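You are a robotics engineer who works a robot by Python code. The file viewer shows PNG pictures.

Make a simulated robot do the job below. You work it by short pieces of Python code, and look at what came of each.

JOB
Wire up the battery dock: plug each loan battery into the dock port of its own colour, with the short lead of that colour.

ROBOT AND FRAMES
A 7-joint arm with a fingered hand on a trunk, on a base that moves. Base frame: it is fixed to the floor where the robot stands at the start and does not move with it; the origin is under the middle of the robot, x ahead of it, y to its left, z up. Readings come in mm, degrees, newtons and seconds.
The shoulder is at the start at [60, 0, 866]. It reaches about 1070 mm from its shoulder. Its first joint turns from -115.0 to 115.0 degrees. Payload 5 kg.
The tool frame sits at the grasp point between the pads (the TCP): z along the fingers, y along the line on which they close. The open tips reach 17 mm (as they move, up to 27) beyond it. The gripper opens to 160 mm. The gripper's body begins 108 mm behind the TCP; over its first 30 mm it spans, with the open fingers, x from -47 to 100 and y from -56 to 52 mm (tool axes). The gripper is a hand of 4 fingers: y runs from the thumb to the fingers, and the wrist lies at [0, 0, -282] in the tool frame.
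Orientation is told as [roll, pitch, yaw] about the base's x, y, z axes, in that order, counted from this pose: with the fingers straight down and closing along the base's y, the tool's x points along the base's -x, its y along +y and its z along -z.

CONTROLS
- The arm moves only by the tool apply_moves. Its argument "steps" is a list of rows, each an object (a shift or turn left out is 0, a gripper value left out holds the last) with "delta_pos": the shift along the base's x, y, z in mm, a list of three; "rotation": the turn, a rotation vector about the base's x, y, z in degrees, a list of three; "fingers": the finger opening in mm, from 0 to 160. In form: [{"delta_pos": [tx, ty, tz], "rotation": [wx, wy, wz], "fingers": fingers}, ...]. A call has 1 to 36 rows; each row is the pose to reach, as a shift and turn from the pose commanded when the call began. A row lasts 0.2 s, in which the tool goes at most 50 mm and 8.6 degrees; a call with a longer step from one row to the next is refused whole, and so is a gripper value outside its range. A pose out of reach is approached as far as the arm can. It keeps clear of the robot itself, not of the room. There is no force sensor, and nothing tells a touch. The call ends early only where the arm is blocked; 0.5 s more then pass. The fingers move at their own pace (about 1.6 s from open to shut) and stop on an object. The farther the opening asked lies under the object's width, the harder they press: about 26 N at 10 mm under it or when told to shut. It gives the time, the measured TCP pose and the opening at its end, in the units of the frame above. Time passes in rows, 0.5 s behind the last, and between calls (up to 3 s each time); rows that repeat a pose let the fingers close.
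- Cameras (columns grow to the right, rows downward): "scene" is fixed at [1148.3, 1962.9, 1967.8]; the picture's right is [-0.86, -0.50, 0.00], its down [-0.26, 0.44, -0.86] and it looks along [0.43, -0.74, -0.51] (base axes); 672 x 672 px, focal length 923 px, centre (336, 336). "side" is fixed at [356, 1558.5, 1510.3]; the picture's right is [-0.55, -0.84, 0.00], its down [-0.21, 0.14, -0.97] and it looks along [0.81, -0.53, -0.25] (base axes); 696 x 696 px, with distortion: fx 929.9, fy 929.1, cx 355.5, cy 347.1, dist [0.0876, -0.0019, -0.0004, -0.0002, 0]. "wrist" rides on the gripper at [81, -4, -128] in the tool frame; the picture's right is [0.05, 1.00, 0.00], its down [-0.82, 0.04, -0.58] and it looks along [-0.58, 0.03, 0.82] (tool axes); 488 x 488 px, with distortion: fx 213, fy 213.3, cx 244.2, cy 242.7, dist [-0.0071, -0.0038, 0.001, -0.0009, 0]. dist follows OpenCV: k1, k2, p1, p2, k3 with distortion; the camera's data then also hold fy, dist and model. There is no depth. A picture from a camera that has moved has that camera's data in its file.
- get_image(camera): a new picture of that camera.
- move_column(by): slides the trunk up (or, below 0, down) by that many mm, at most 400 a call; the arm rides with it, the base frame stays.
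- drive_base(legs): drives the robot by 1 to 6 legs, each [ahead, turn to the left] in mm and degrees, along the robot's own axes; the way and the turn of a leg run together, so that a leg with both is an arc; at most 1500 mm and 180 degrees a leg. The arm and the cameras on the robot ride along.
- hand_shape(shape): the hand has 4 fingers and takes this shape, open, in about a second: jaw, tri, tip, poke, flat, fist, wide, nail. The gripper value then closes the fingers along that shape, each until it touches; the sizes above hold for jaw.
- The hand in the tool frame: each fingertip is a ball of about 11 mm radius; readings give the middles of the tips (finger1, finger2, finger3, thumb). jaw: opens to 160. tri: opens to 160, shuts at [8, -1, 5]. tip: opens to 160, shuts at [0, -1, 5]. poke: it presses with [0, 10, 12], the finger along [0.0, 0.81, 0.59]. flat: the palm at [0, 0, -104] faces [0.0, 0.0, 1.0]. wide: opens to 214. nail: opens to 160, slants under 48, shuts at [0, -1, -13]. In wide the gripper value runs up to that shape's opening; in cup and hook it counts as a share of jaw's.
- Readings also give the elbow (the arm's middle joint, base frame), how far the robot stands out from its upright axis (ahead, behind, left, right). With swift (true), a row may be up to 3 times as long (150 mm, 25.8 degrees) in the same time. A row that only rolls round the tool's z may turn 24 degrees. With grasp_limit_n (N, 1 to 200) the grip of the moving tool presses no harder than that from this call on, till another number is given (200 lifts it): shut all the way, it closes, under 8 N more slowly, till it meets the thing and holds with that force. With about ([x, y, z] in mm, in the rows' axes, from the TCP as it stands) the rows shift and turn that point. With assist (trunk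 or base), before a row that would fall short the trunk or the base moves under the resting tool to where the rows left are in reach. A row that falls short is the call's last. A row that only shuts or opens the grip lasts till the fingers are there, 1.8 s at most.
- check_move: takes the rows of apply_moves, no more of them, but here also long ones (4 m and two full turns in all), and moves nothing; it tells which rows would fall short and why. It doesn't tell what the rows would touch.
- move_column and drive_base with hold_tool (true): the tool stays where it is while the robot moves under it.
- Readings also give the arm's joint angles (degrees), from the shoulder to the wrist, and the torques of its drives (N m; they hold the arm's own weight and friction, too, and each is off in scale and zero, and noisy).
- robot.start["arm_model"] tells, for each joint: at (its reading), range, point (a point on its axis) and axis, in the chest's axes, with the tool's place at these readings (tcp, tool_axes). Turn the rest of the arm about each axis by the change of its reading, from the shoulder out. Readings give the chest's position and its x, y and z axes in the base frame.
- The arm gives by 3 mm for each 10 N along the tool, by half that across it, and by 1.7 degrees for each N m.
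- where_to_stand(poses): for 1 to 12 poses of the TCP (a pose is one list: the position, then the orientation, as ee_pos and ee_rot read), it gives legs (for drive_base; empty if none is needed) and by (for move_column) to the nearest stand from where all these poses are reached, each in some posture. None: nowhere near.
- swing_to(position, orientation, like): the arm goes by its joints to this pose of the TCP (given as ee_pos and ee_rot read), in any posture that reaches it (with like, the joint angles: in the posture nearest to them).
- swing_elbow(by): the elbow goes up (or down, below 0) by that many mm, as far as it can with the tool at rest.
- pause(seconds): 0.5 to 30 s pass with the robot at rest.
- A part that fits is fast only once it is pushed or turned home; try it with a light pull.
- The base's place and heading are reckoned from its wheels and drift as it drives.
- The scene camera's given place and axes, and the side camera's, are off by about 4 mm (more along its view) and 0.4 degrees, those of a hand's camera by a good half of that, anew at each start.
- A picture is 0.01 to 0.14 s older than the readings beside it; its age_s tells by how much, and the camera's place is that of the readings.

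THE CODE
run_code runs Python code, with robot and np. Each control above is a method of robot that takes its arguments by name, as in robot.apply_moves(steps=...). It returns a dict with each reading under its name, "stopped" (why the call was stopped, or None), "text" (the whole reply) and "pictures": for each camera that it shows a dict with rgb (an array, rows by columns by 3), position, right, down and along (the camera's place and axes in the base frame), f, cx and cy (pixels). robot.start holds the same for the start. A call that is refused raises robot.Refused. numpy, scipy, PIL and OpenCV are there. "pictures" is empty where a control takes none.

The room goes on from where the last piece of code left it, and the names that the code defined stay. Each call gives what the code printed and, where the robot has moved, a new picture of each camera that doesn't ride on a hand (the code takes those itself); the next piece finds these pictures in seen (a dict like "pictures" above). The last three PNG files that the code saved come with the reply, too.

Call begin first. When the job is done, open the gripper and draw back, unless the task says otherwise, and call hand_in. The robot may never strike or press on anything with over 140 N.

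Request:
begin()

```text
The code runs in /workdir/runs/start0.
clock: 0.0
ee_pos: [443.1, 317.9, 1099.7]
ee_rot: [0.0, 0.0, 0.1]
finger_gap: 159.9
shape: jaw
fingertips: [[29.9, 89.8, 6.9], [0.0, 89.5, 6.8], [-29.5, 90.2, 6.6], [0.5, -92.5, 3.6]]
joint angles: [-25.4, 14.5, 19.9, 59.6, -55.9, 135.6, -97.5]
joint torques: [0.59, -19.13, 1.67, -7.7, -0.11, 0.06, 0.12]
elbow: [173.9, 68.6, 1231.8]
trunk travel left (down, up): [-475.0, 515.0]
robot x, y, heading: [-0.7, 0.5, 0.1]
stands out: [501.0, 302.0, 420.0, 345.0]
chest position: [0.2, 0.3, 865.4]
chest axes: [[1.0, 0.0, 0.0], [0.0, 1.0, -0.0001], [0.0, 0.0001, 1.0]]
at 0 s; pictures: scene, side
```

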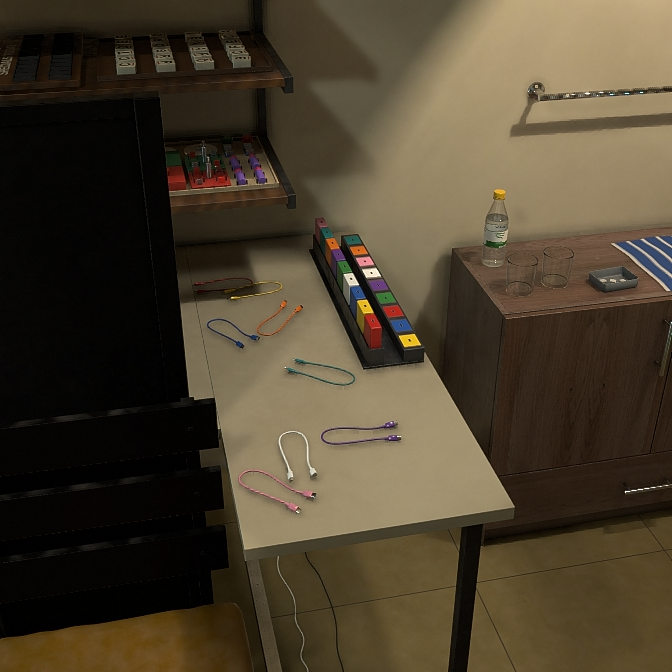

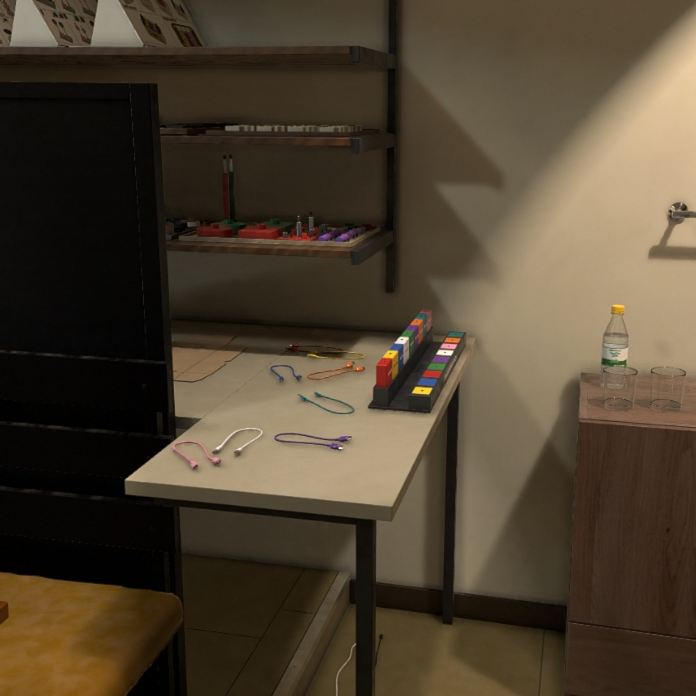

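```python
import pprint, os
s=robot.start
for k,v in s.items():
    if k=='pictures':
        for c,p in v.items():
            print(c,{kk:(vv if kk!='rgb' else vv.shape) for kk,vv in p.items()})
    else: print(k, v)
from PIL import Image
def crop(p,box,sc,name):
    im=Image.fromarray(p['rgb'] if isinstance(p,dict) else p).crop(box)
    im=im.resize((int(im.width*sc),int(im.height*sc)),Image.LANCZOS); im.save(name)
crop(s['pictures']['scene'],(170,200,450,540),3.5,'a.png')
crop(s['pictures']['side'],(150,290,490,500),3.5,'b.png')
r=robot.get_image(camera='wrist')
print(r.keys())
Image.fromarray(r['pictures']['wrist']['rgb']).save('w.png')
print(os.getcwd())
```

```text
stopped None
text clock: 0.0
ee_pos: [443.1, 317.9, 1099.7]
ee_rot: [0.0, 0.0, 0.1]
finger_gap: 159.9
shape: jaw
fingertips: [[29.9, 89.8, 6.9], [0.0, 89.5, 6.8], [-29.5, 90.2, 6.6], [0.5, -92.5, 3.6]]
joint angles: [-25.4, 14.5, 19.9, 59.6, -55.9, 135.6, -97.5]
joint torques: [0.59, -19.13, 1.67, -7.7, -0.11, 0.06, 0.12]
elbow: [173.9, 68.6, 1231.8]
trunk travel left (down, up): [-475.0, 515.0]
robot x, y, heading: [-0.7, 0.5, 0.1]
stands out: [501.0, 302.0, 420.0, 345.0]
chest position: [0.2, 0.3, 865.4]
chest axes: [[1.0, 0.0, 0.0], [0.0, 1.0, -0.0001], [0.0, 0.0001, 1.0]]
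clock 0.0
ee_pos [443.1, 317.9, 1099.7]
ee_rot [0.0, 0.0, 0.1]
finger_gap 159.9
shape jaw
fingertips [[29.9, 89.8, 6.9], [0.0, 89.5, 6.8], [-29.5, 90.2, 6.6], [0.5, -92.5, 3.6]]
joint angles [-25.4, 14.5, 19.9, 59.6, -55.9, 135.6, -97.5]
joint torques [0.59, -19.13, 1.67, -7.7, -0.11, 0.06, 0.12]
elbow [173.9, 68.6, 1231.8]
trunk travel left (down, up) [-475.0, 515.0]
robot x, y, heading [-0.7, 0.5, 0.1]
stands out [501.0, 302.0, 420.0, 345.0]
chest position [0.2, 0.3, 865.4]
chest axes [[1.0, 0.0, 0.0], [0.0, 1.0, -0.0001], [0.0, 0.0001, 1.0]]
scene {'position': array([1148.3, 1962.9, 1967.8]), 'right': array([-0.8632, -0.5049,  0.    ]), 'down': array([-0.2586,  0.4422, -0.8588]), 'along': array([ 0.4336, -0.7413, -0.5123]), 'f': 923.2, 'cx': 336.0, 'cy': 336.0, 'age_s': 0.093, 'rgb': (672, 672, 3)}
wrist {'position': array([ 360.6,  312. , 1227.8]), 'right': array([-0.0512,  0.9987,  0.0011]), 'down': array([0.8157, 0.0413, 0.577 ]), 'along': array([ 0.5763,  0.0304, -0.8167]), 'f': 213.0, 'cx': 244.2, 'cy': 242.7, 'fy': 213.3, 'dist': array([-0.0071, -0.0038,  0.001 , -0.0009,  0.    ]), 'model': 'radial', 'age_s': 0.053, 'rgb': (488, 488, 3)}
side {'position': array([ 356. , 1558.5, 1510.3]), 'right': array([-0.5482, -0.8364,  0.    ]), 'down': array([-0.2076,  0.1361, -0.9687]), 'along': array([ 0.8102, -0.531 , -0.2483]), 'f': 929.9, 'cx': 355.5, 'cy': 347.1, 'fy': 929.1, 'dist': array([ 0.0876, -0.0019, -0.0004, -0.0002,  0.    ]), 'model': 'radial', 'age_s': 0.056, 'rgb': (696, 696, 3)}
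arm_model {'at': [-25.45, 14.54, 19.87, 59.65, -55.87, 135.57, -97.5], 'range': [[-112.0, 112.0], [-18.0, 155.0], [-147.0, 147.0], [2.0, 147.0], [-164.0, 164.0], [-164.0, 164.0], [-172.0, 172.0]], 'point': [[60.0, -0.1, -99.9], [60.0, -0.1, 0.1], [86.3, 12.4, 112.4], [174.4, 69.2, 365.2], [256.4, 141.5, 438.9], [443.0, 317.1, 515.2], [443.0, 317.1, 445.2]], 'axis': [[0.0, 0.0001, -1.0], [-0.4297, 0.903, 0.0001], [0.2267, 0.1077, 0.968], [-0.7012, 0.7079, 0.0854], [0.6979, 0.6568, 0.2855], [0.1131, 0.8586, -0.4999], [0.0001, 0.0003, -1.0]], 'slides': [False, False, False, False, False, False, False], 'tcp': [443.0, 317.2, 233.5], 'tool_axes': [[-1.0, 0.0, -0.0001], [0.0, 1.0, 0.0003], [0.0001, 0.0003, -1.0]]}
dict_keys(['stopped', 'text', 'taken', 'pictures'])
/workdir/runs/start0
at 0 s; pictures: a.png, b.png, w.png
```

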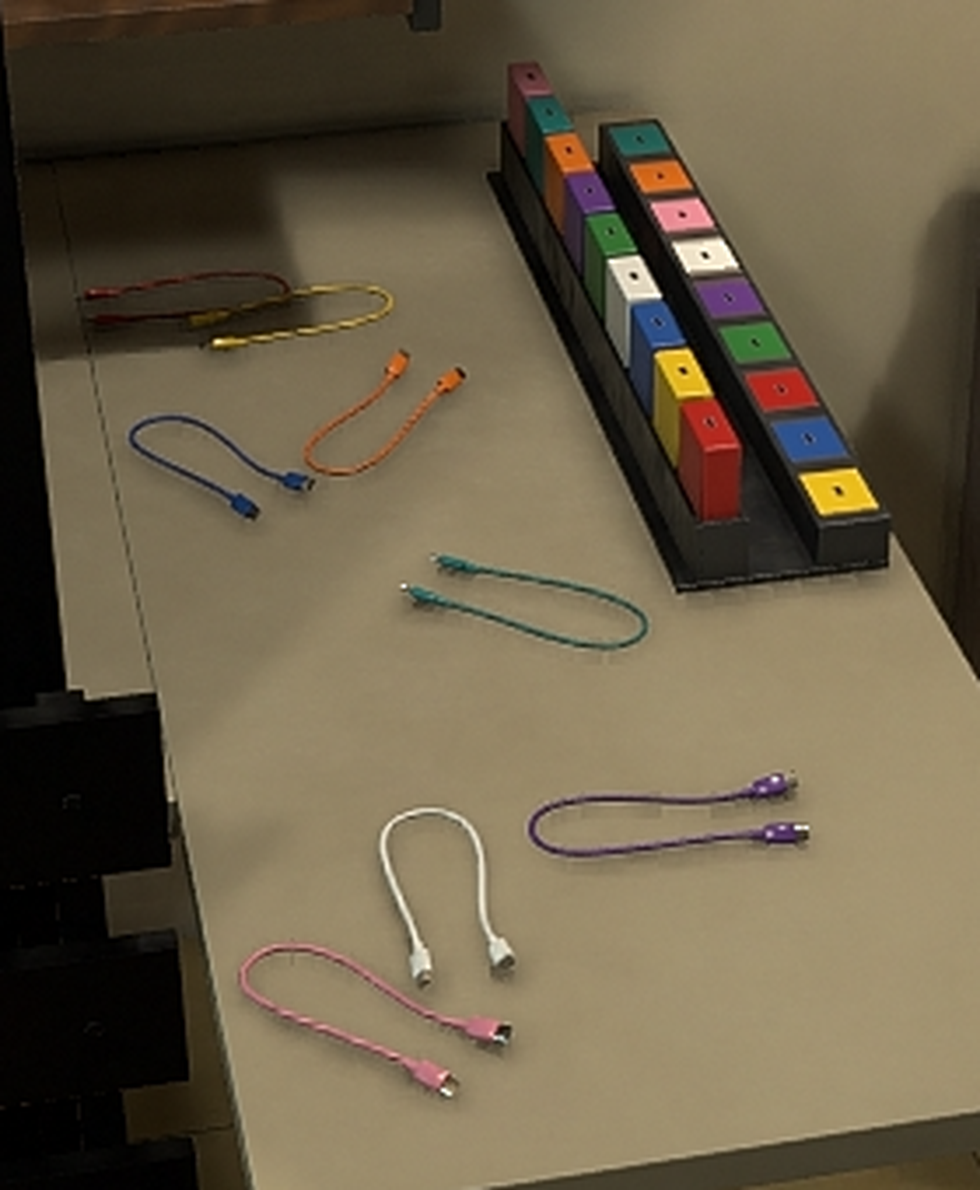

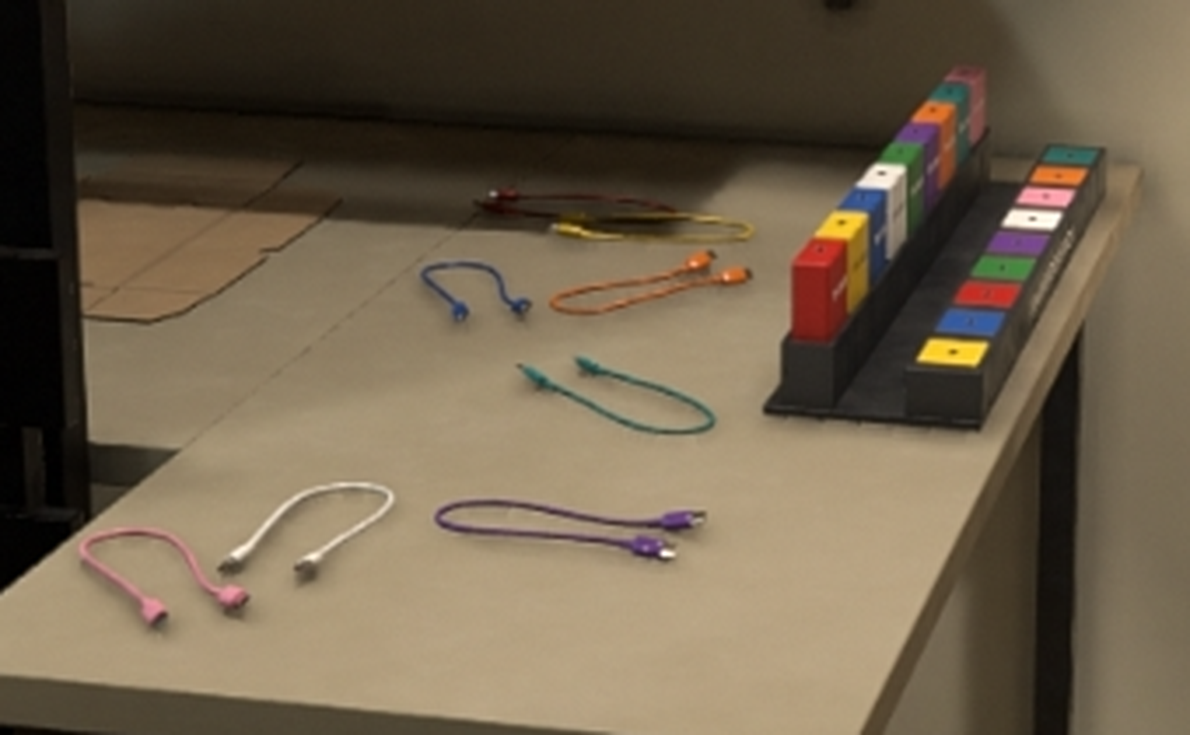

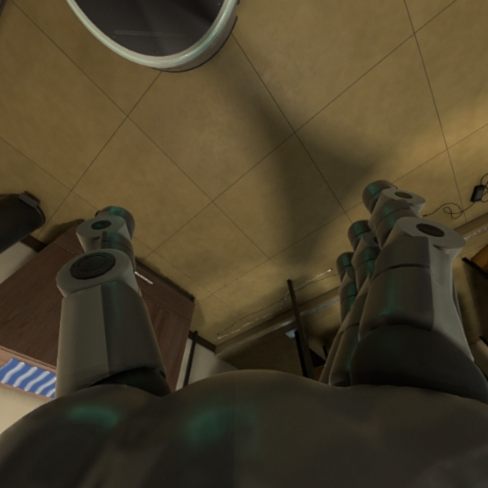

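```python
import cv2
def ray(p,uv):
    u,v=uv
    if 'dist' in p:
        K=np.array([[p['f'],0,p['cx']],[0,p.get('fy',p['f']),p['cy']],[0,0,1.]])
        x,y=cv2.undistortPoints(np.array([[[u,v]]],float),K,np.array(p['dist'],float))[0,0]
    else: x,y=(u-p['cx'])/p['f'],(v-p['cy'])/p['f']
    d=np.array(p['along'])+x*np.array(p['right'])+y*np.array(p['down'])
    return np.array(p['position'],float),d/np.linalg.norm(d)
def tri(*obs):
    A=np.zeros((3,3));b=np.zeros(3);rs=[]
    for p,uv in obs:
        o,d=ray(p,uv);M=np.eye(3)-np.outer(d,d);A+=M;b+=M@o;rs.append((o,M))
    X=np.linalg.solve(A,b)
    return X,[float(np.linalg.norm(M@(X-o))) for o,M in rs]
def onz(p,uv,z):
    o,d=ray(p,uv);return o+d*(z-o[2])/d[2]
def proj(p,X):
    X=np.atleast_2d(np.array(X,float));d=X-np.array(p['position'])
    c=np.stack([d@p['right'],d@p['down'],d@p['along']],1)
    K=np.array([[p['f'],0,p['cx']],[0,p.get('fy',p['f']),p['cy']],[0,0,1.]])
    uv=cv2.projectPoints(c,np.zeros(3),np.zeros(3),K,np.array(p.get('dist',np.zeros(5)),float))[0][:,0]
    return uv
np.set_printoptions(precision=1,suppress=True,linewidth=150)
S0=s['pictures']['scene'];D0=s['pictures']['side']
def A(u,v):return (170+u/3.5-.5,200+v/3.5-.5)
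def B(u,v):return (150+u/3.5-.5,290+v/3.5-.5)
for n,a,b in [('yport',A(838,491),B(952,352)),('tealport',A(639,139),B(1072,155)),('redbat',A(710,422),B(820,249)),('pinkbat',A(529,76),B(965,73)),('corner near right',(514,507),(391,509)),('corner near left',(243,549),(125,481)),('plate',A(677,590),B(764,411)),('plate2',A(888,568),B(981,428)),('purple',A(785,832),B(650,547)),('pink',A(432,1077),B(152,611)),('orange',A(450,380),B(735,275))]:
    print(n,*tri((S0,a),(D0,b)))
```

```text
yport [1886.7  384.3  922. ] [0.8545103489614689, 0.8545103489610409]
tealport [2252.    -8.6  921.5] [0.8840964980439262, 0.8840964980433913]
redbat [1948.5  441.   982.2] [0.7207872205707982, 0.7207872205709028]
pinkbat [2315.6   47.8  981.4] [0.6852940379998972, 0.6852940380000673]
corner near right [1504.5  735.1  876.2] [1.739391683885749, 1.7393916838857517]
corner near left [1857.1 1057.6  875.4] [0.44890942082172275, 0.44890942082106045]
plate [1945.8  484.4  885.1] [0.4296750537849403, 0.4296750537848826]
plate2 [1844.6  394.2  885.1] [0.39975364215895964, 0.3997536421595946]
purple [1772.7  675.6  889.2] [0.7482976179033944, 0.7482976179029897]
pink [1832.8  940.7  889. ] [0.7026087142478525, 0.7026087142478368]
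orange [2207.4  333.1  887.7] [0.18360517006032975, 0.1836051700602368]
at 0 s; pictures: none, as the robot has not moved
```

```python
for n,a,b in [('cab back left',(453,249),(582,373)),('cab front left',(505,316),(579,424)),('bottle cap',(499,193),(618,309)),('desk far right',(345,233),(477,338)),('shelf corner',(293,196),(359,252)),('shelf2',(290,80),(359,141)),('panel top',(158,97),(157,85))]:
    print(n,*tri((S0,a),(D0,b)))
u=np.array([365.3,-392.9,0]);u/=np.linalg.norm(u);print(np.degrees(np.arctan2(u[1],u[0])))
for n,a in [('cab front right',(672,293)),('cab back r',(672,228))]:
    print(n,onz(S0,a,830))
for n,a in [('cab foot',(485,546)),('cab foot r',(672,513))]:
    print(n,onz(S0,a,0))
W0=r['pictures']['wrist']
for uv in [(80,220),(195,300),(178,388),(290,280),(20,195),(45,215),(478,192)]:
    print(uv,onz(W0,uv,0))
crop(S0,(0,0,672,672),1.6,'a.png')
im=np.clip((S0['rgb']/255.)**0.5*255,0,255).astype(np.uint8);crop(im,(0,0,672,672),1.6,'a.png')
im=np.clip((D0['rgb']/255.)**0.5*255,0,255).astype(np.uint8);crop(im,(0,0,696,696),1.6,'b.png')
im=np.clip((W0['rgb']/255.)**0.5*255,0,255).astype(np.uint8);crop(im,(0,0,488,488),2,'w.png')
```

```text
cab back left [2091.8 -328.8  799.7] [0.8673560824794105, 0.8673560824794854]
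cab front left [1816.5  -34.1  791.3] [6.496905861371641, 6.4969058613715465]
bottle cap [1959.1 -302.5 1009. ] [2.900420448610713, 2.900420448610647]
desk far right [2364.6 -175.3  856.9] [7.737992111596644, 7.737992111596754]
shelf corner [2214.   331.5 1175. ] [1.2367385144184047, 1.2367385144182437]
shelf2 [2214.9  330.8 1434.9] [0.6150681984020767, 0.6150681984019647]
panel top [2119.3  856.8 1547.5] [2.5569230217436134, 2.5569230217433527]
-47.084760720100846
cab front right [1465.  -315.2  830. ]
cab back r [1561.9 -735.7  830. ]
cab foot [1803.1  -45.4    0. ]
cab foot r [1351.4 -479.7    0. ]
(80, 220) [1097.9 -730.6    0. ]
(195, 300) [1857.5  -38.7    0. ]
(178, 388) [3696.3 -420.3    0. ]
(290, 280) [1575.4  745.4    0. ]
(20, 195) [  936.4 -1036.1     0. ]
(45, 215) [1070.8 -946.1    0. ]
(478, 192) [ 772.1 1774.     0. ]
at 0 s; pictures: a.png, b.png, w.png
```

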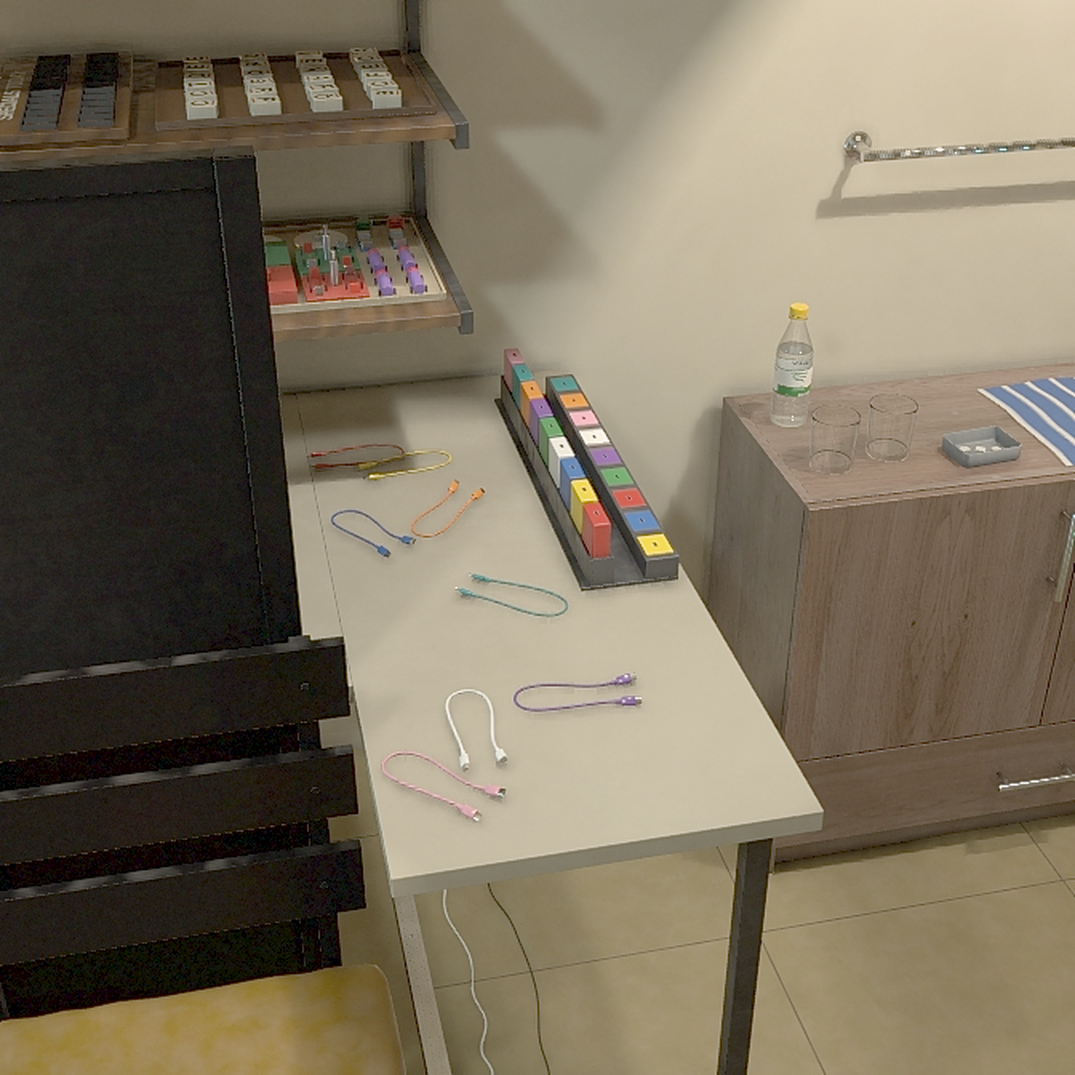

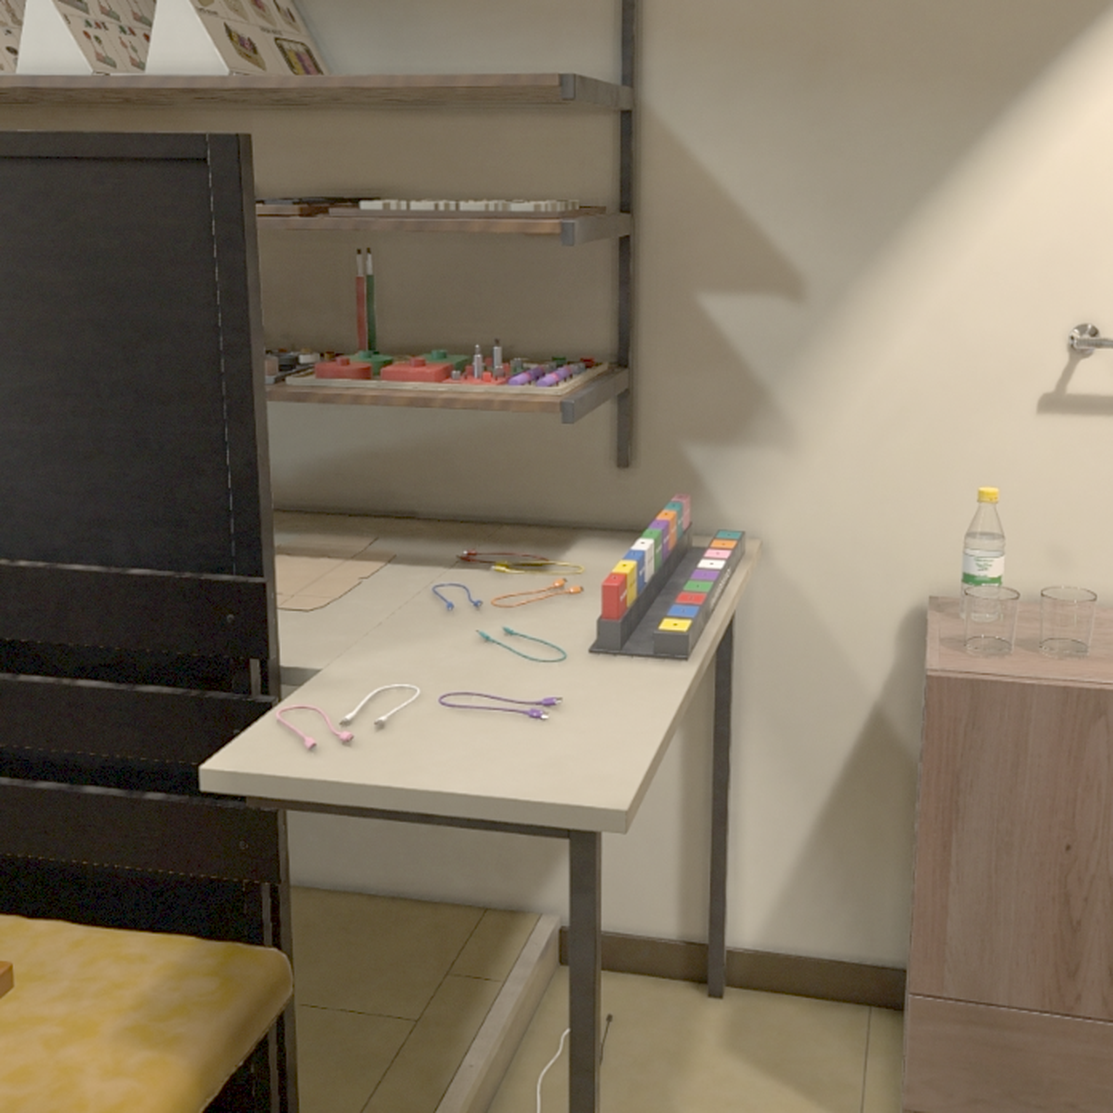

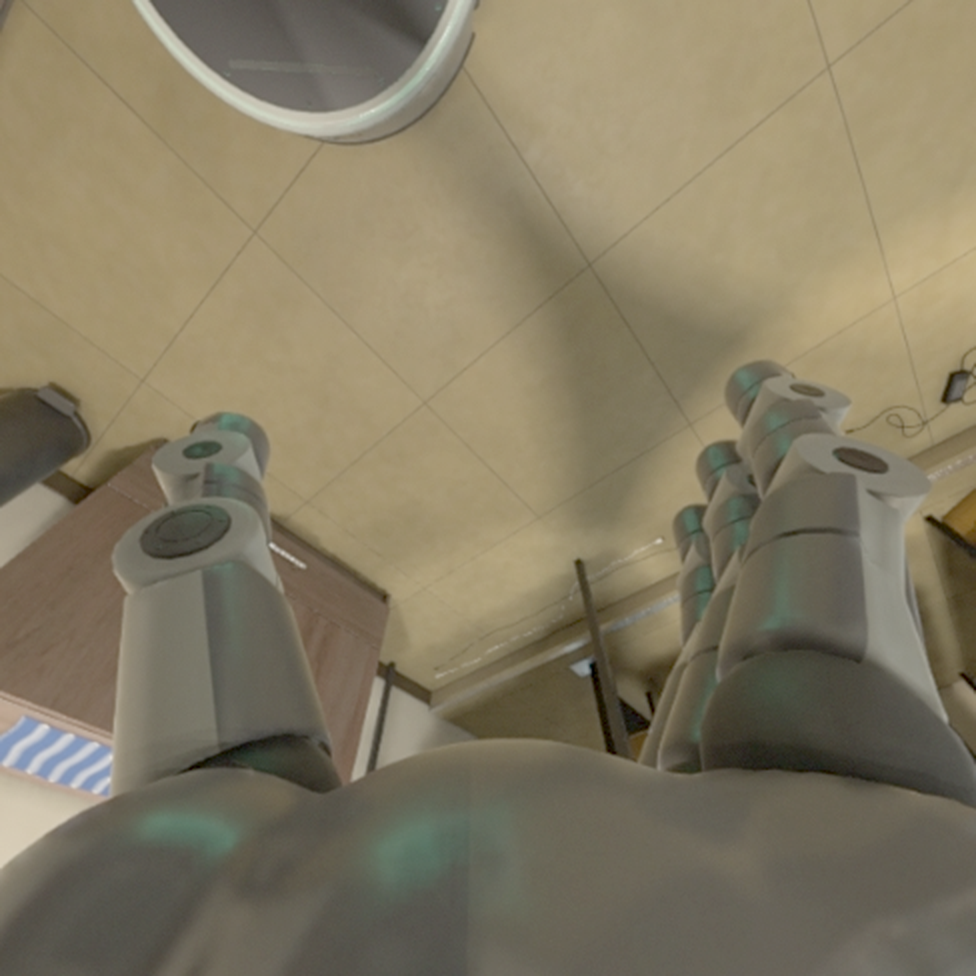

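```python
from scipy.spatial.transform import Rotation as Rot
ang=np.radians(-47.1)
U=np.array([np.cos(ang),np.sin(ang),0]);V=np.array([-np.sin(ang),np.cos(ang),0]);Z=np.array([0,0,1.])
RM=np.stack([U,V,Z],1)   # room->base
def rm(X): return np.array(X)@RM
def bs(u,v=None,z=None):
    return RM@(np.array(u,float) if v is None else np.array([u,v,z],float))
def short(r):
    print({k:r[k] for k in ['stopped','clock','ee_pos','ee_rot','finger_gap','joint angles','robot x, y, heading','elbow','chest position'] if k in r})
r=robot.move_column(by=200);short(r)
r=robot.drive_base(legs=[[0,7],[1250,0],[0,36]]);short(r)
print(r['text'])
```

```text
{'stopped': None, 'clock': 3.0, 'ee_pos': [442.7, 318.3, 1299.2], 'ee_rot': [0.0, 0.0, 0.1], 'finger_gap': 159.9, 'joint angles': [-25.3, 14.7, 20.1, 59.4, -56.3, 136.0, -97.7], 'robot x, y, heading': [-0.7, 0.5, 0.1], 'elbow': [173.0, 71.7, 1428.6], 'chest position': [0.4, 1.0, 1063.2]}
{'stopped': None, 'clock': 11.8, 'ee_pos': [1348.8, 671.4, 1298.5], 'ee_rot': [0.0, 0.0, 42.2], 'finger_gap': 159.9, 'joint angles': [-25.3, 14.7, 20.1, 59.2, -56.4, 136.1, -97.8], 'robot x, y, heading': [1234.7, 140.6, 42.1], 'elbow': [1316.7, 308.7, 1431.1], 'chest position': [1232.9, 140.2, 1064.7]}
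clock: 11.8
ee_pos: [1348.8, 671.4, 1298.5]
ee_rot: [0.0, 0.0, 42.2]
finger_gap: 159.9
shape: jaw
fingertips: [[29.9, 90.6, 5.9], [0.0, 90.3, 6.0], [-30.1, 90.1, 5.9], [0.5, -92.5, 3.6]]
joint angles: [-25.3, 14.7, 20.1, 59.2, -56.4, 136.1, -97.8]
joint torques: [0.12, -18.96, 1.68, -7.74, -0.12, 0.11, 0.1]
elbow: [1316.7, 308.7, 1431.1]
trunk travel left (down, up): [-674.0, 316.0]
robot x, y, heading: [1234.7, 140.6, 42.1]
stands out: [501.0, 302.0, 420.0, 345.0]
chest position: [1232.9, 140.2, 1064.7]
chest axes: [[0.7414, 0.6711, -0.0001], [-0.6711, 0.7414, -0.0002], [-0.0001, 0.0002, 1.0]]
at 12 s; pictures: scene, side
```

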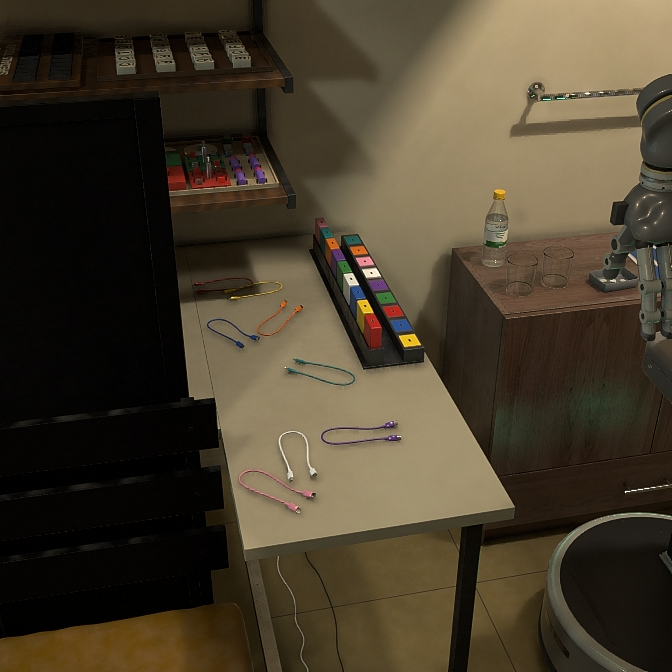

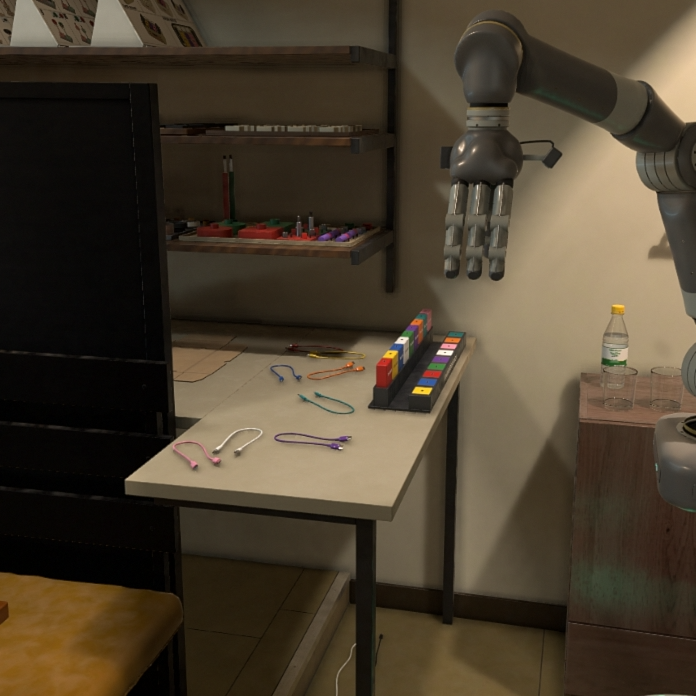

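```python
R0=np.diag([-1.,1,-1])
def e2R(e): return Rot.from_euler('xyz',e,degrees=True).as_matrix()@R0
def R2e(R): return Rot.from_matrix(R@R0).as_euler('xyz',degrees=True)
last=r
def upd(r):
    global last
    if 'ee_pos' in r: last=r
    return r
def cur(): return np.array(last['ee_pos'],float),e2R(last['ee_rot'])
def wimg():
    r=robot.get_image(camera='wrist');p=r['pictures']['wrist'];p['tcp']=cur();return p
def gam(a,g=0.6):
    if isinstance(a,dict):a=a['rgb']
    return np.clip((a/255.)**g*255,0,255).astype(np.uint8)
def mont(ims,name,cols=None):
    cols=cols or len(ims);h=max(i.shape[0] for i in ims);w=max(i.shape[1] for i in ims);rows=(len(ims)+cols-1)//cols
    M=np.zeros((rows*h,cols*w,3),np.uint8)
    for k,i in enumerate(ims): M[(k//cols)*h:(k//cols)*h+i.shape[0],(k%cols)*w:(k%cols)*w+i.shape[1]]=i
    Image.fromarray(M).save(name)
def cr(p,box,sc,g=0.7):
    im=Image.fromarray(gam(p,g)).crop(box);return np.array(im.resize((int(im.width*sc),int(im.height*sc)),Image.BICUBIC))
def img(c): return robot.get_image(camera=c)['pictures'][c]
upd(robot.hand_shape(shape='nail'));print(last['fingertips'],last['finger_gap'])
ims=[];ws=[]
for g in [60,40,25,14,0]:
    upd(robot.apply_moves(steps=[{'fingers':g}]*3));print(g,last['fingertips'],last['finger_gap'])
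    ims.append(cr(img('side'),(420,110,580,310),2.5));ws.append(gam(wimg()))
mont(ims,'a.png',3);mont(ws,'w.png',3)
print(robot.get_image(camera='wrist')['text'])
```

```text
[[29.6, 123.6, -14.0], [0.0, 90.3, 6.0], [-30.0, 124.2, -14.1], [-0.3, -92.9, 4.2]] 159.9
60 [[29.3, 120.1, -10.0], [-0.3, 38.9, -2.0], [-29.7, 119.2, -10.4], [-0.7, -41.4, -4.3]] 60.0
40 [[30.1, 120.8, -10.6], [-0.1, 29.9, -12.0], [-30.4, 120.6, -11.3], [-0.7, -33.3, -14.0]] 39.9
25 [[30.0, 121.5, -12.5], [0.4, 23.4, -12.4], [-30.0, 122.7, -13.3], [0.5, -24.7, -13.7]] 24.5
14 [[30.1, 116.9, -9.1], [0.3, 17.4, -11.7], [-29.9, 118.6, -8.8], [-0.1, -19.3, -14.0]] 12.9
0 [[30.3, 113.1, -5.5], [-0.4, 6.1, -11.3], [-30.4, 112.4, -4.9], [0.0, -11.4, -15.1]] 0.3
taken
at 22 s; pictures: scene, side, a.png, w.png
```

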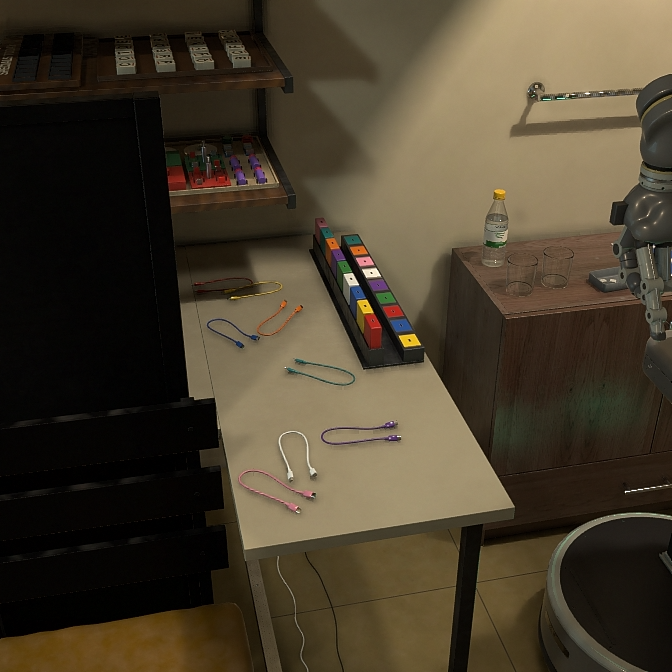

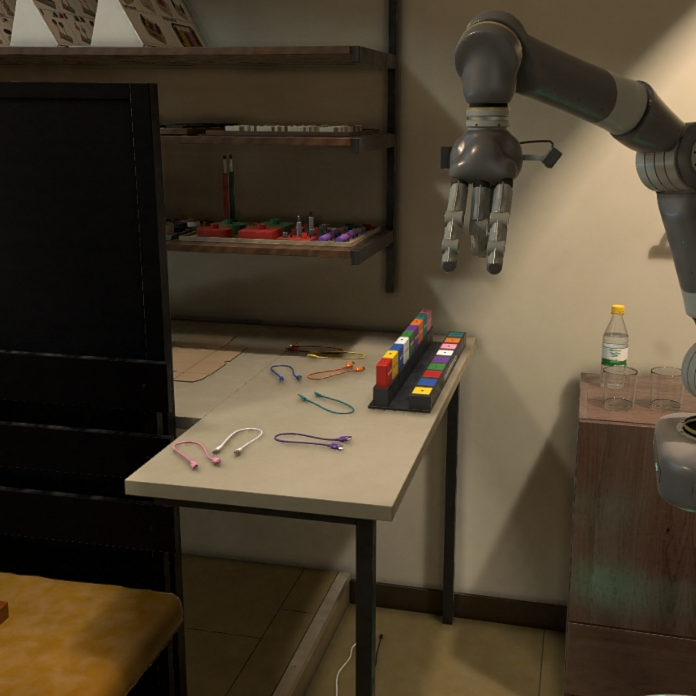

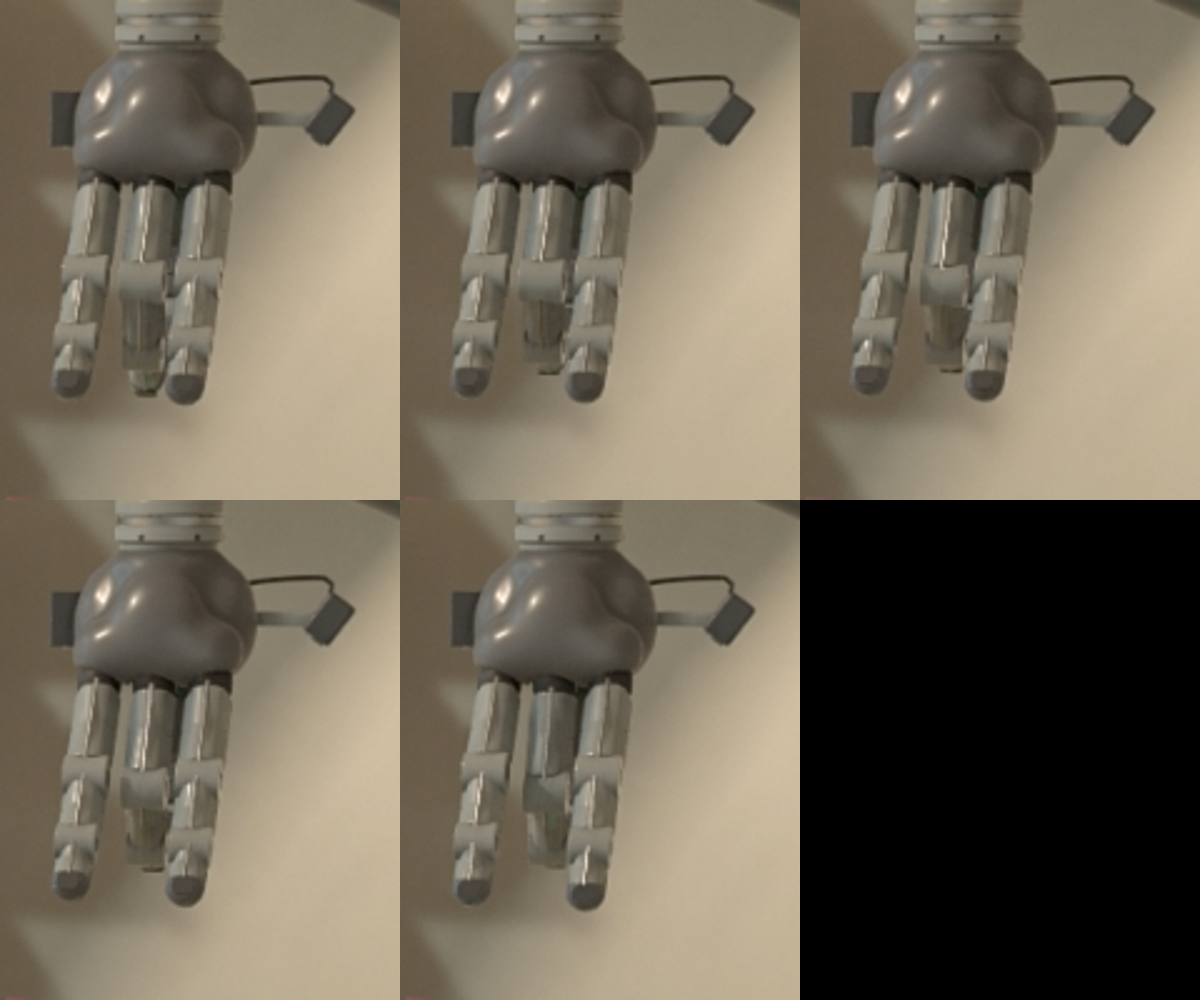

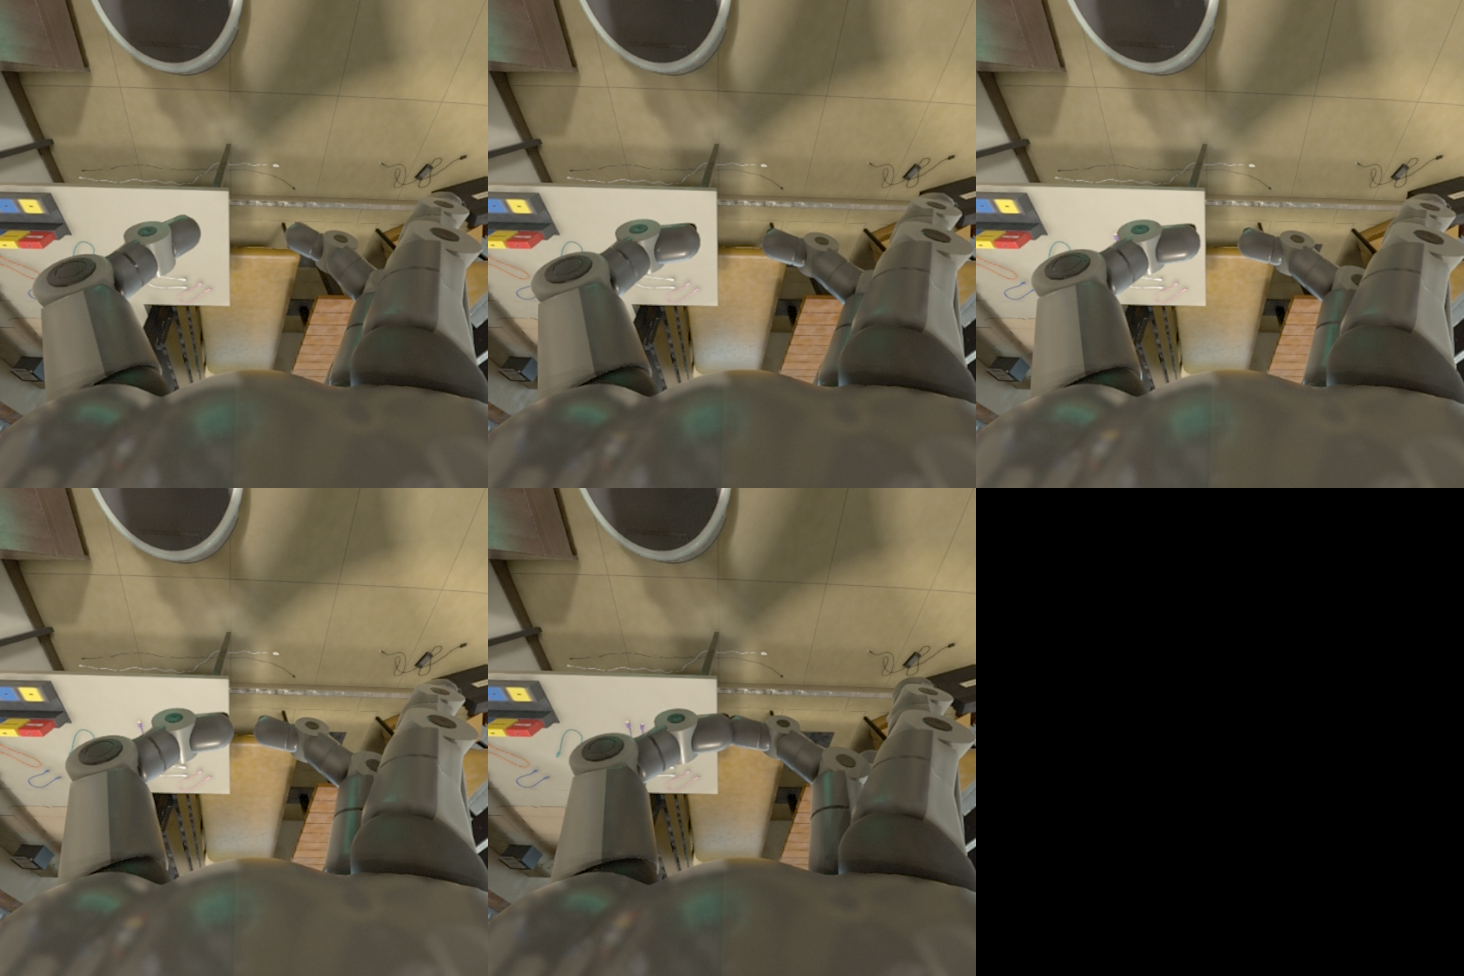

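```python
cmdP,cmdR=cur()
def rows_to(P,R,P0,Rs,step=40,dang=7.5,g=None,n=None):
    rv=Rot.from_matrix(R@Rs.T).as_rotvec(degrees=True)
    n=n or int(max(1,np.ceil(np.linalg.norm(P-P0)/step),np.ceil(np.linalg.norm(rv)/dang)))
    return [(P0+(P-P0)*k/n,Rot.from_rotvec(rv*k/n,degrees=True).as_matrix()@Rs) for k in range(1,n+1)]
def mkrows(poses,g=None):
    out=[]
    for P,R in poses:
        d={'delta_pos':[float(x) for x in P-cmdP],'rotation':[float(x) for x in Rot.from_matrix(R@cmdR.T).as_rotvec(degrees=True)]}
        if g is not None:d['fingers']=float(g)
        out.append(d)
    return out
def run(poses,g=None,**kw):
    global cmdP,cmdR
    i=0
    while i<len(poses):
        ch=[]
        for p in poses[i:i+36]:
            if ch and np.linalg.norm(Rot.from_matrix(p[1]@cmdR.T).as_rotvec(degrees=True))>150:break
            ch.append(p)
        r=upd(robot.apply_moves(steps=mkrows(ch,g),**kw));i+=len(ch)
        cmdP,cmdR=ch[-1][0].copy(),ch[-1][1].copy()
        P,R=cur();e=np.linalg.norm(P-cmdP);ea=np.degrees(Rot.from_matrix(R@cmdR.T).magnitude())
        if r['stopped'] or e>8 or ea>3:
            print('STOP',r['stopped'],'err',(P-cmdP)@RM,ea,r['joint angles'])
            if r['stopped']:
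                cmdP,cmdR=P,R
                raise RuntimeError('stopped')
    return r
def go(P=None,R=None,g=None,step=40,dang=7.5,hold=0,**kw):
    P=cmdP if P is None else np.array(P,float);R=cmdR if R is None else R
    ps=rows_to(P,R,cmdP,cmdR,step,dang)
    return run(ps+[ps[-1]]*hold,g,**kw)
def grip(g,n=2,**kw): return upd(robot.apply_moves(steps=[{'fingers':float(g)}]*n,**kw))
def Rz(a):return Rot.from_euler('z',a,degrees=True).as_matrix()
go(cmdP+bs(50,100,-50),e2R([0,0,42+80]));short(last)
ims=[];ws=[]
for sh in ['nail','tip','tri','jaw']:
    upd(robot.hand_shape(shape=sh))
    for g in [30,12]:
        grip(g,3);print(sh,g,last['fingertips'],last['finger_gap'])
        p=img('side');c=proj(p,cmdP)[0].astype(int)
        ims.append(cr(p,(c[0]-100,c[1]-130,c[0]+100,c[1]+40),2));ws.append(gam(wimg())[100:400])
mont(ims,'a.png',4);mont(ws,'w.png',2)
```

```text
{'stopped': None, 'clock': 25.4, 'ee_pos': [1457.0, 702.5, 1251.1], 'ee_rot': [-0.1, -0.3, 120.7], 'finger_gap': 0.3, 'joint angles': [6.2, 30.9, 65.2, 57.3, -79.2, 134.9, -172.3], 'robot x, y, heading': [1234.7, 140.6, 42.1], 'elbow': [1430.1, 332.5, 1389.2], 'chest position': [1232.9, 140.2, 1065.1]}
nail 30 [[30.2, 125.0, -15.0], [-0.1, 25.1, -11.7], [-30.0, 123.9, -13.8], [0.3, -28.2, -14.1]] 29.5
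nail 12 [[30.2, 123.4, -15.1], [-0.3, 15.8, -12.1], [-30.4, 122.0, -12.4], [-0.3, -19.2, -14.7]] 11.0
tip 30 [[29.5, 122.4, -11.9], [-0.3, 25.3, 7.5], [-29.9, 125.8, -14.9], [0.2, -28.1, 4.6]] 29.5
tip 12 [[29.9, 123.4, -12.1], [0.2, 16.1, 5.3], [-30.2, 122.6, -12.7], [-0.2, -17.8, 4.3]] 12.2
tri 30 [[29.2, 24.6, 6.2], [0.1, 24.9, 5.7], [-29.4, 124.7, -14.6], [0.1, -27.1, 3.4]] 30.0
tri 12 [[29.3, 16.0, 5.9], [-0.2, 17.3, 5.4], [-29.7, 122.7, -13.2], [0.6, -18.1, 4.8]] 11.5
jaw 30 [[30.0, 24.3, 6.0], [0.2, 25.4, 6.1], [-30.5, 23.7, 5.9], [0.4, -26.8, 4.3]] 29.7
jaw 12 [[30.6, 15.2, 6.7], [0.3, 17.4, 6.3], [-29.8, 16.8, 5.4], [0.0, -18.9, 4.5]] 12.8
at 49 s; pictures: scene, side, a.png, w.png
```

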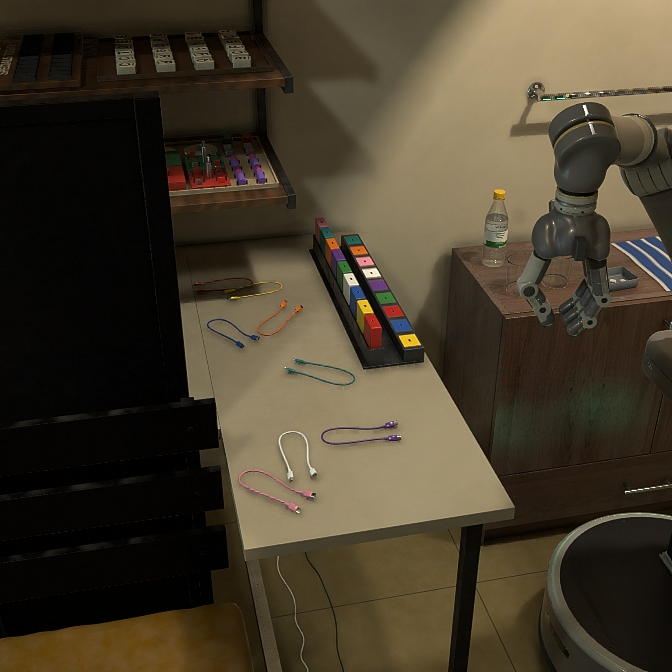

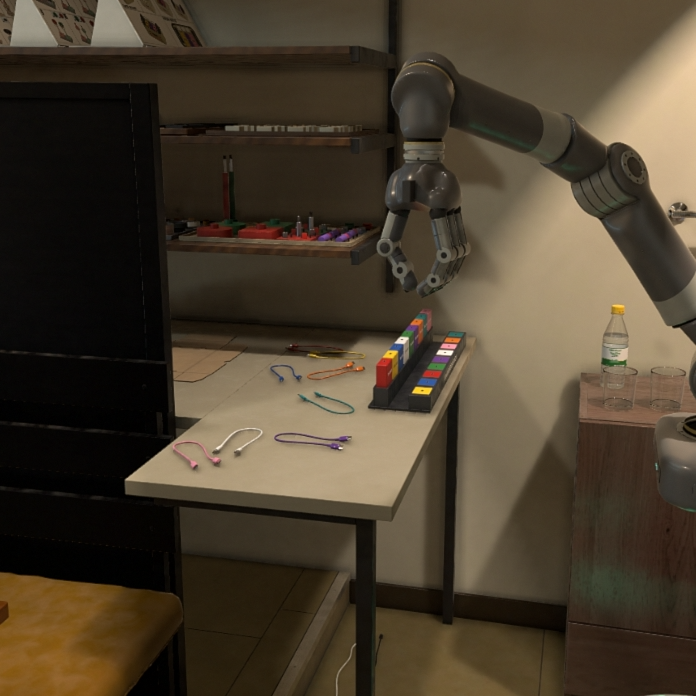

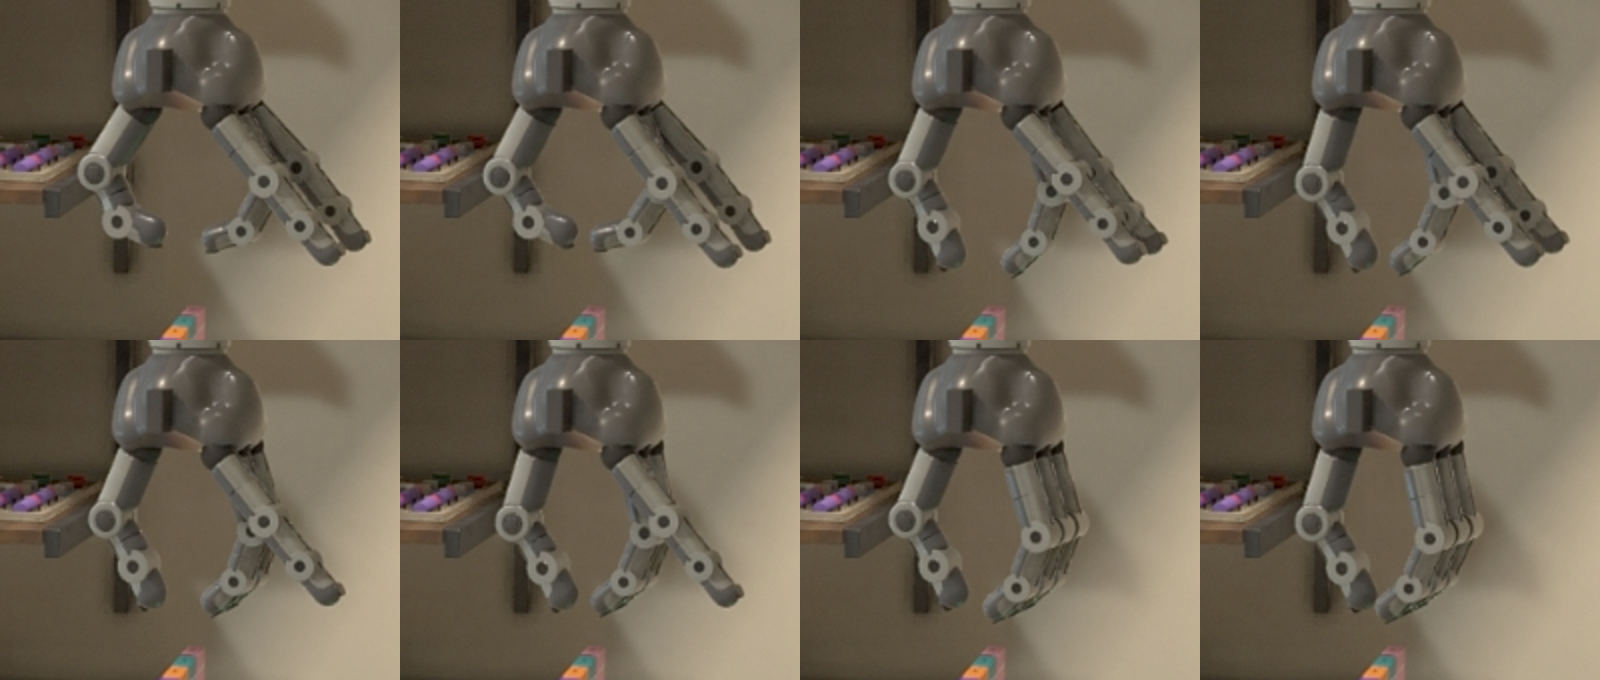

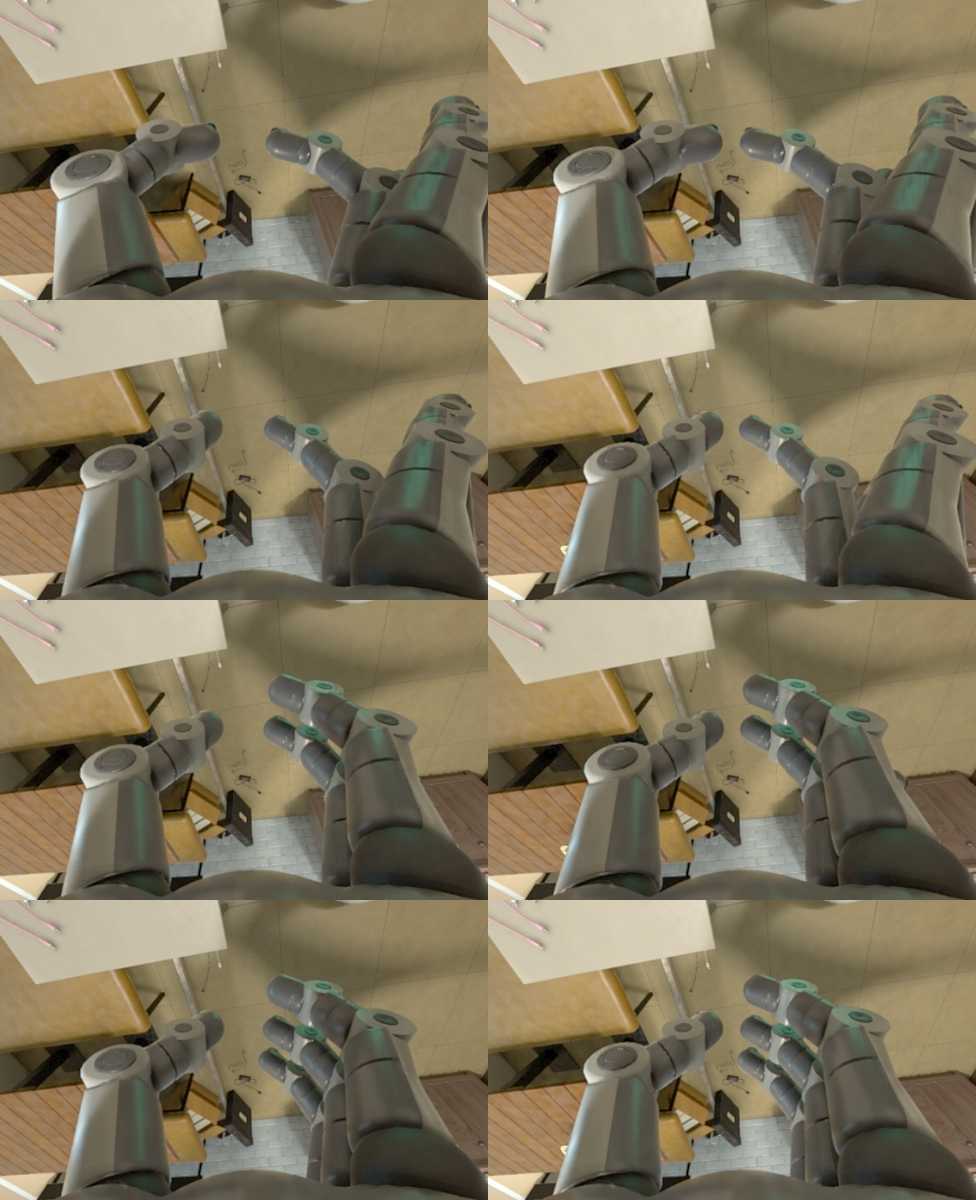

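```python
upd(robot.hand_shape(shape='tip'))
go(cmdP+bs(120,-80,0),e2R([0,0,42]))
upd(robot.drive_base(legs=[[0,-24],[330,0]]));short(last);cmdP,cmdR=cur()
print(rm(cmdP),rm([*last['robot x, y, heading'][:2],0]))
w=wimg();mont([cr(w,(0,0,488,488),2)],'w.png')
```

```text
{'stopped': None, 'clock': 56.6, 'ee_pos': [1933.9, 522.7, 1249.9], 'ee_rot': [0.1, -0.2, 16.3], 'finger_gap': 159.4, 'joint angles': [45.1, 0.7, 66.1, 83.5, -40.5, 118.1, -107.3], 'robot x, y, heading': [1537.1, 239.5, 18.1], 'elbow': [1629.8, 280.7, 1450.7], 'chest position': [1538.1, 239.6, 1064.7]}
[ 933.5 1772.5 1249.9] [ 870.9 1289.     0. ]
at 57 s; pictures: scene, side, w.png
```

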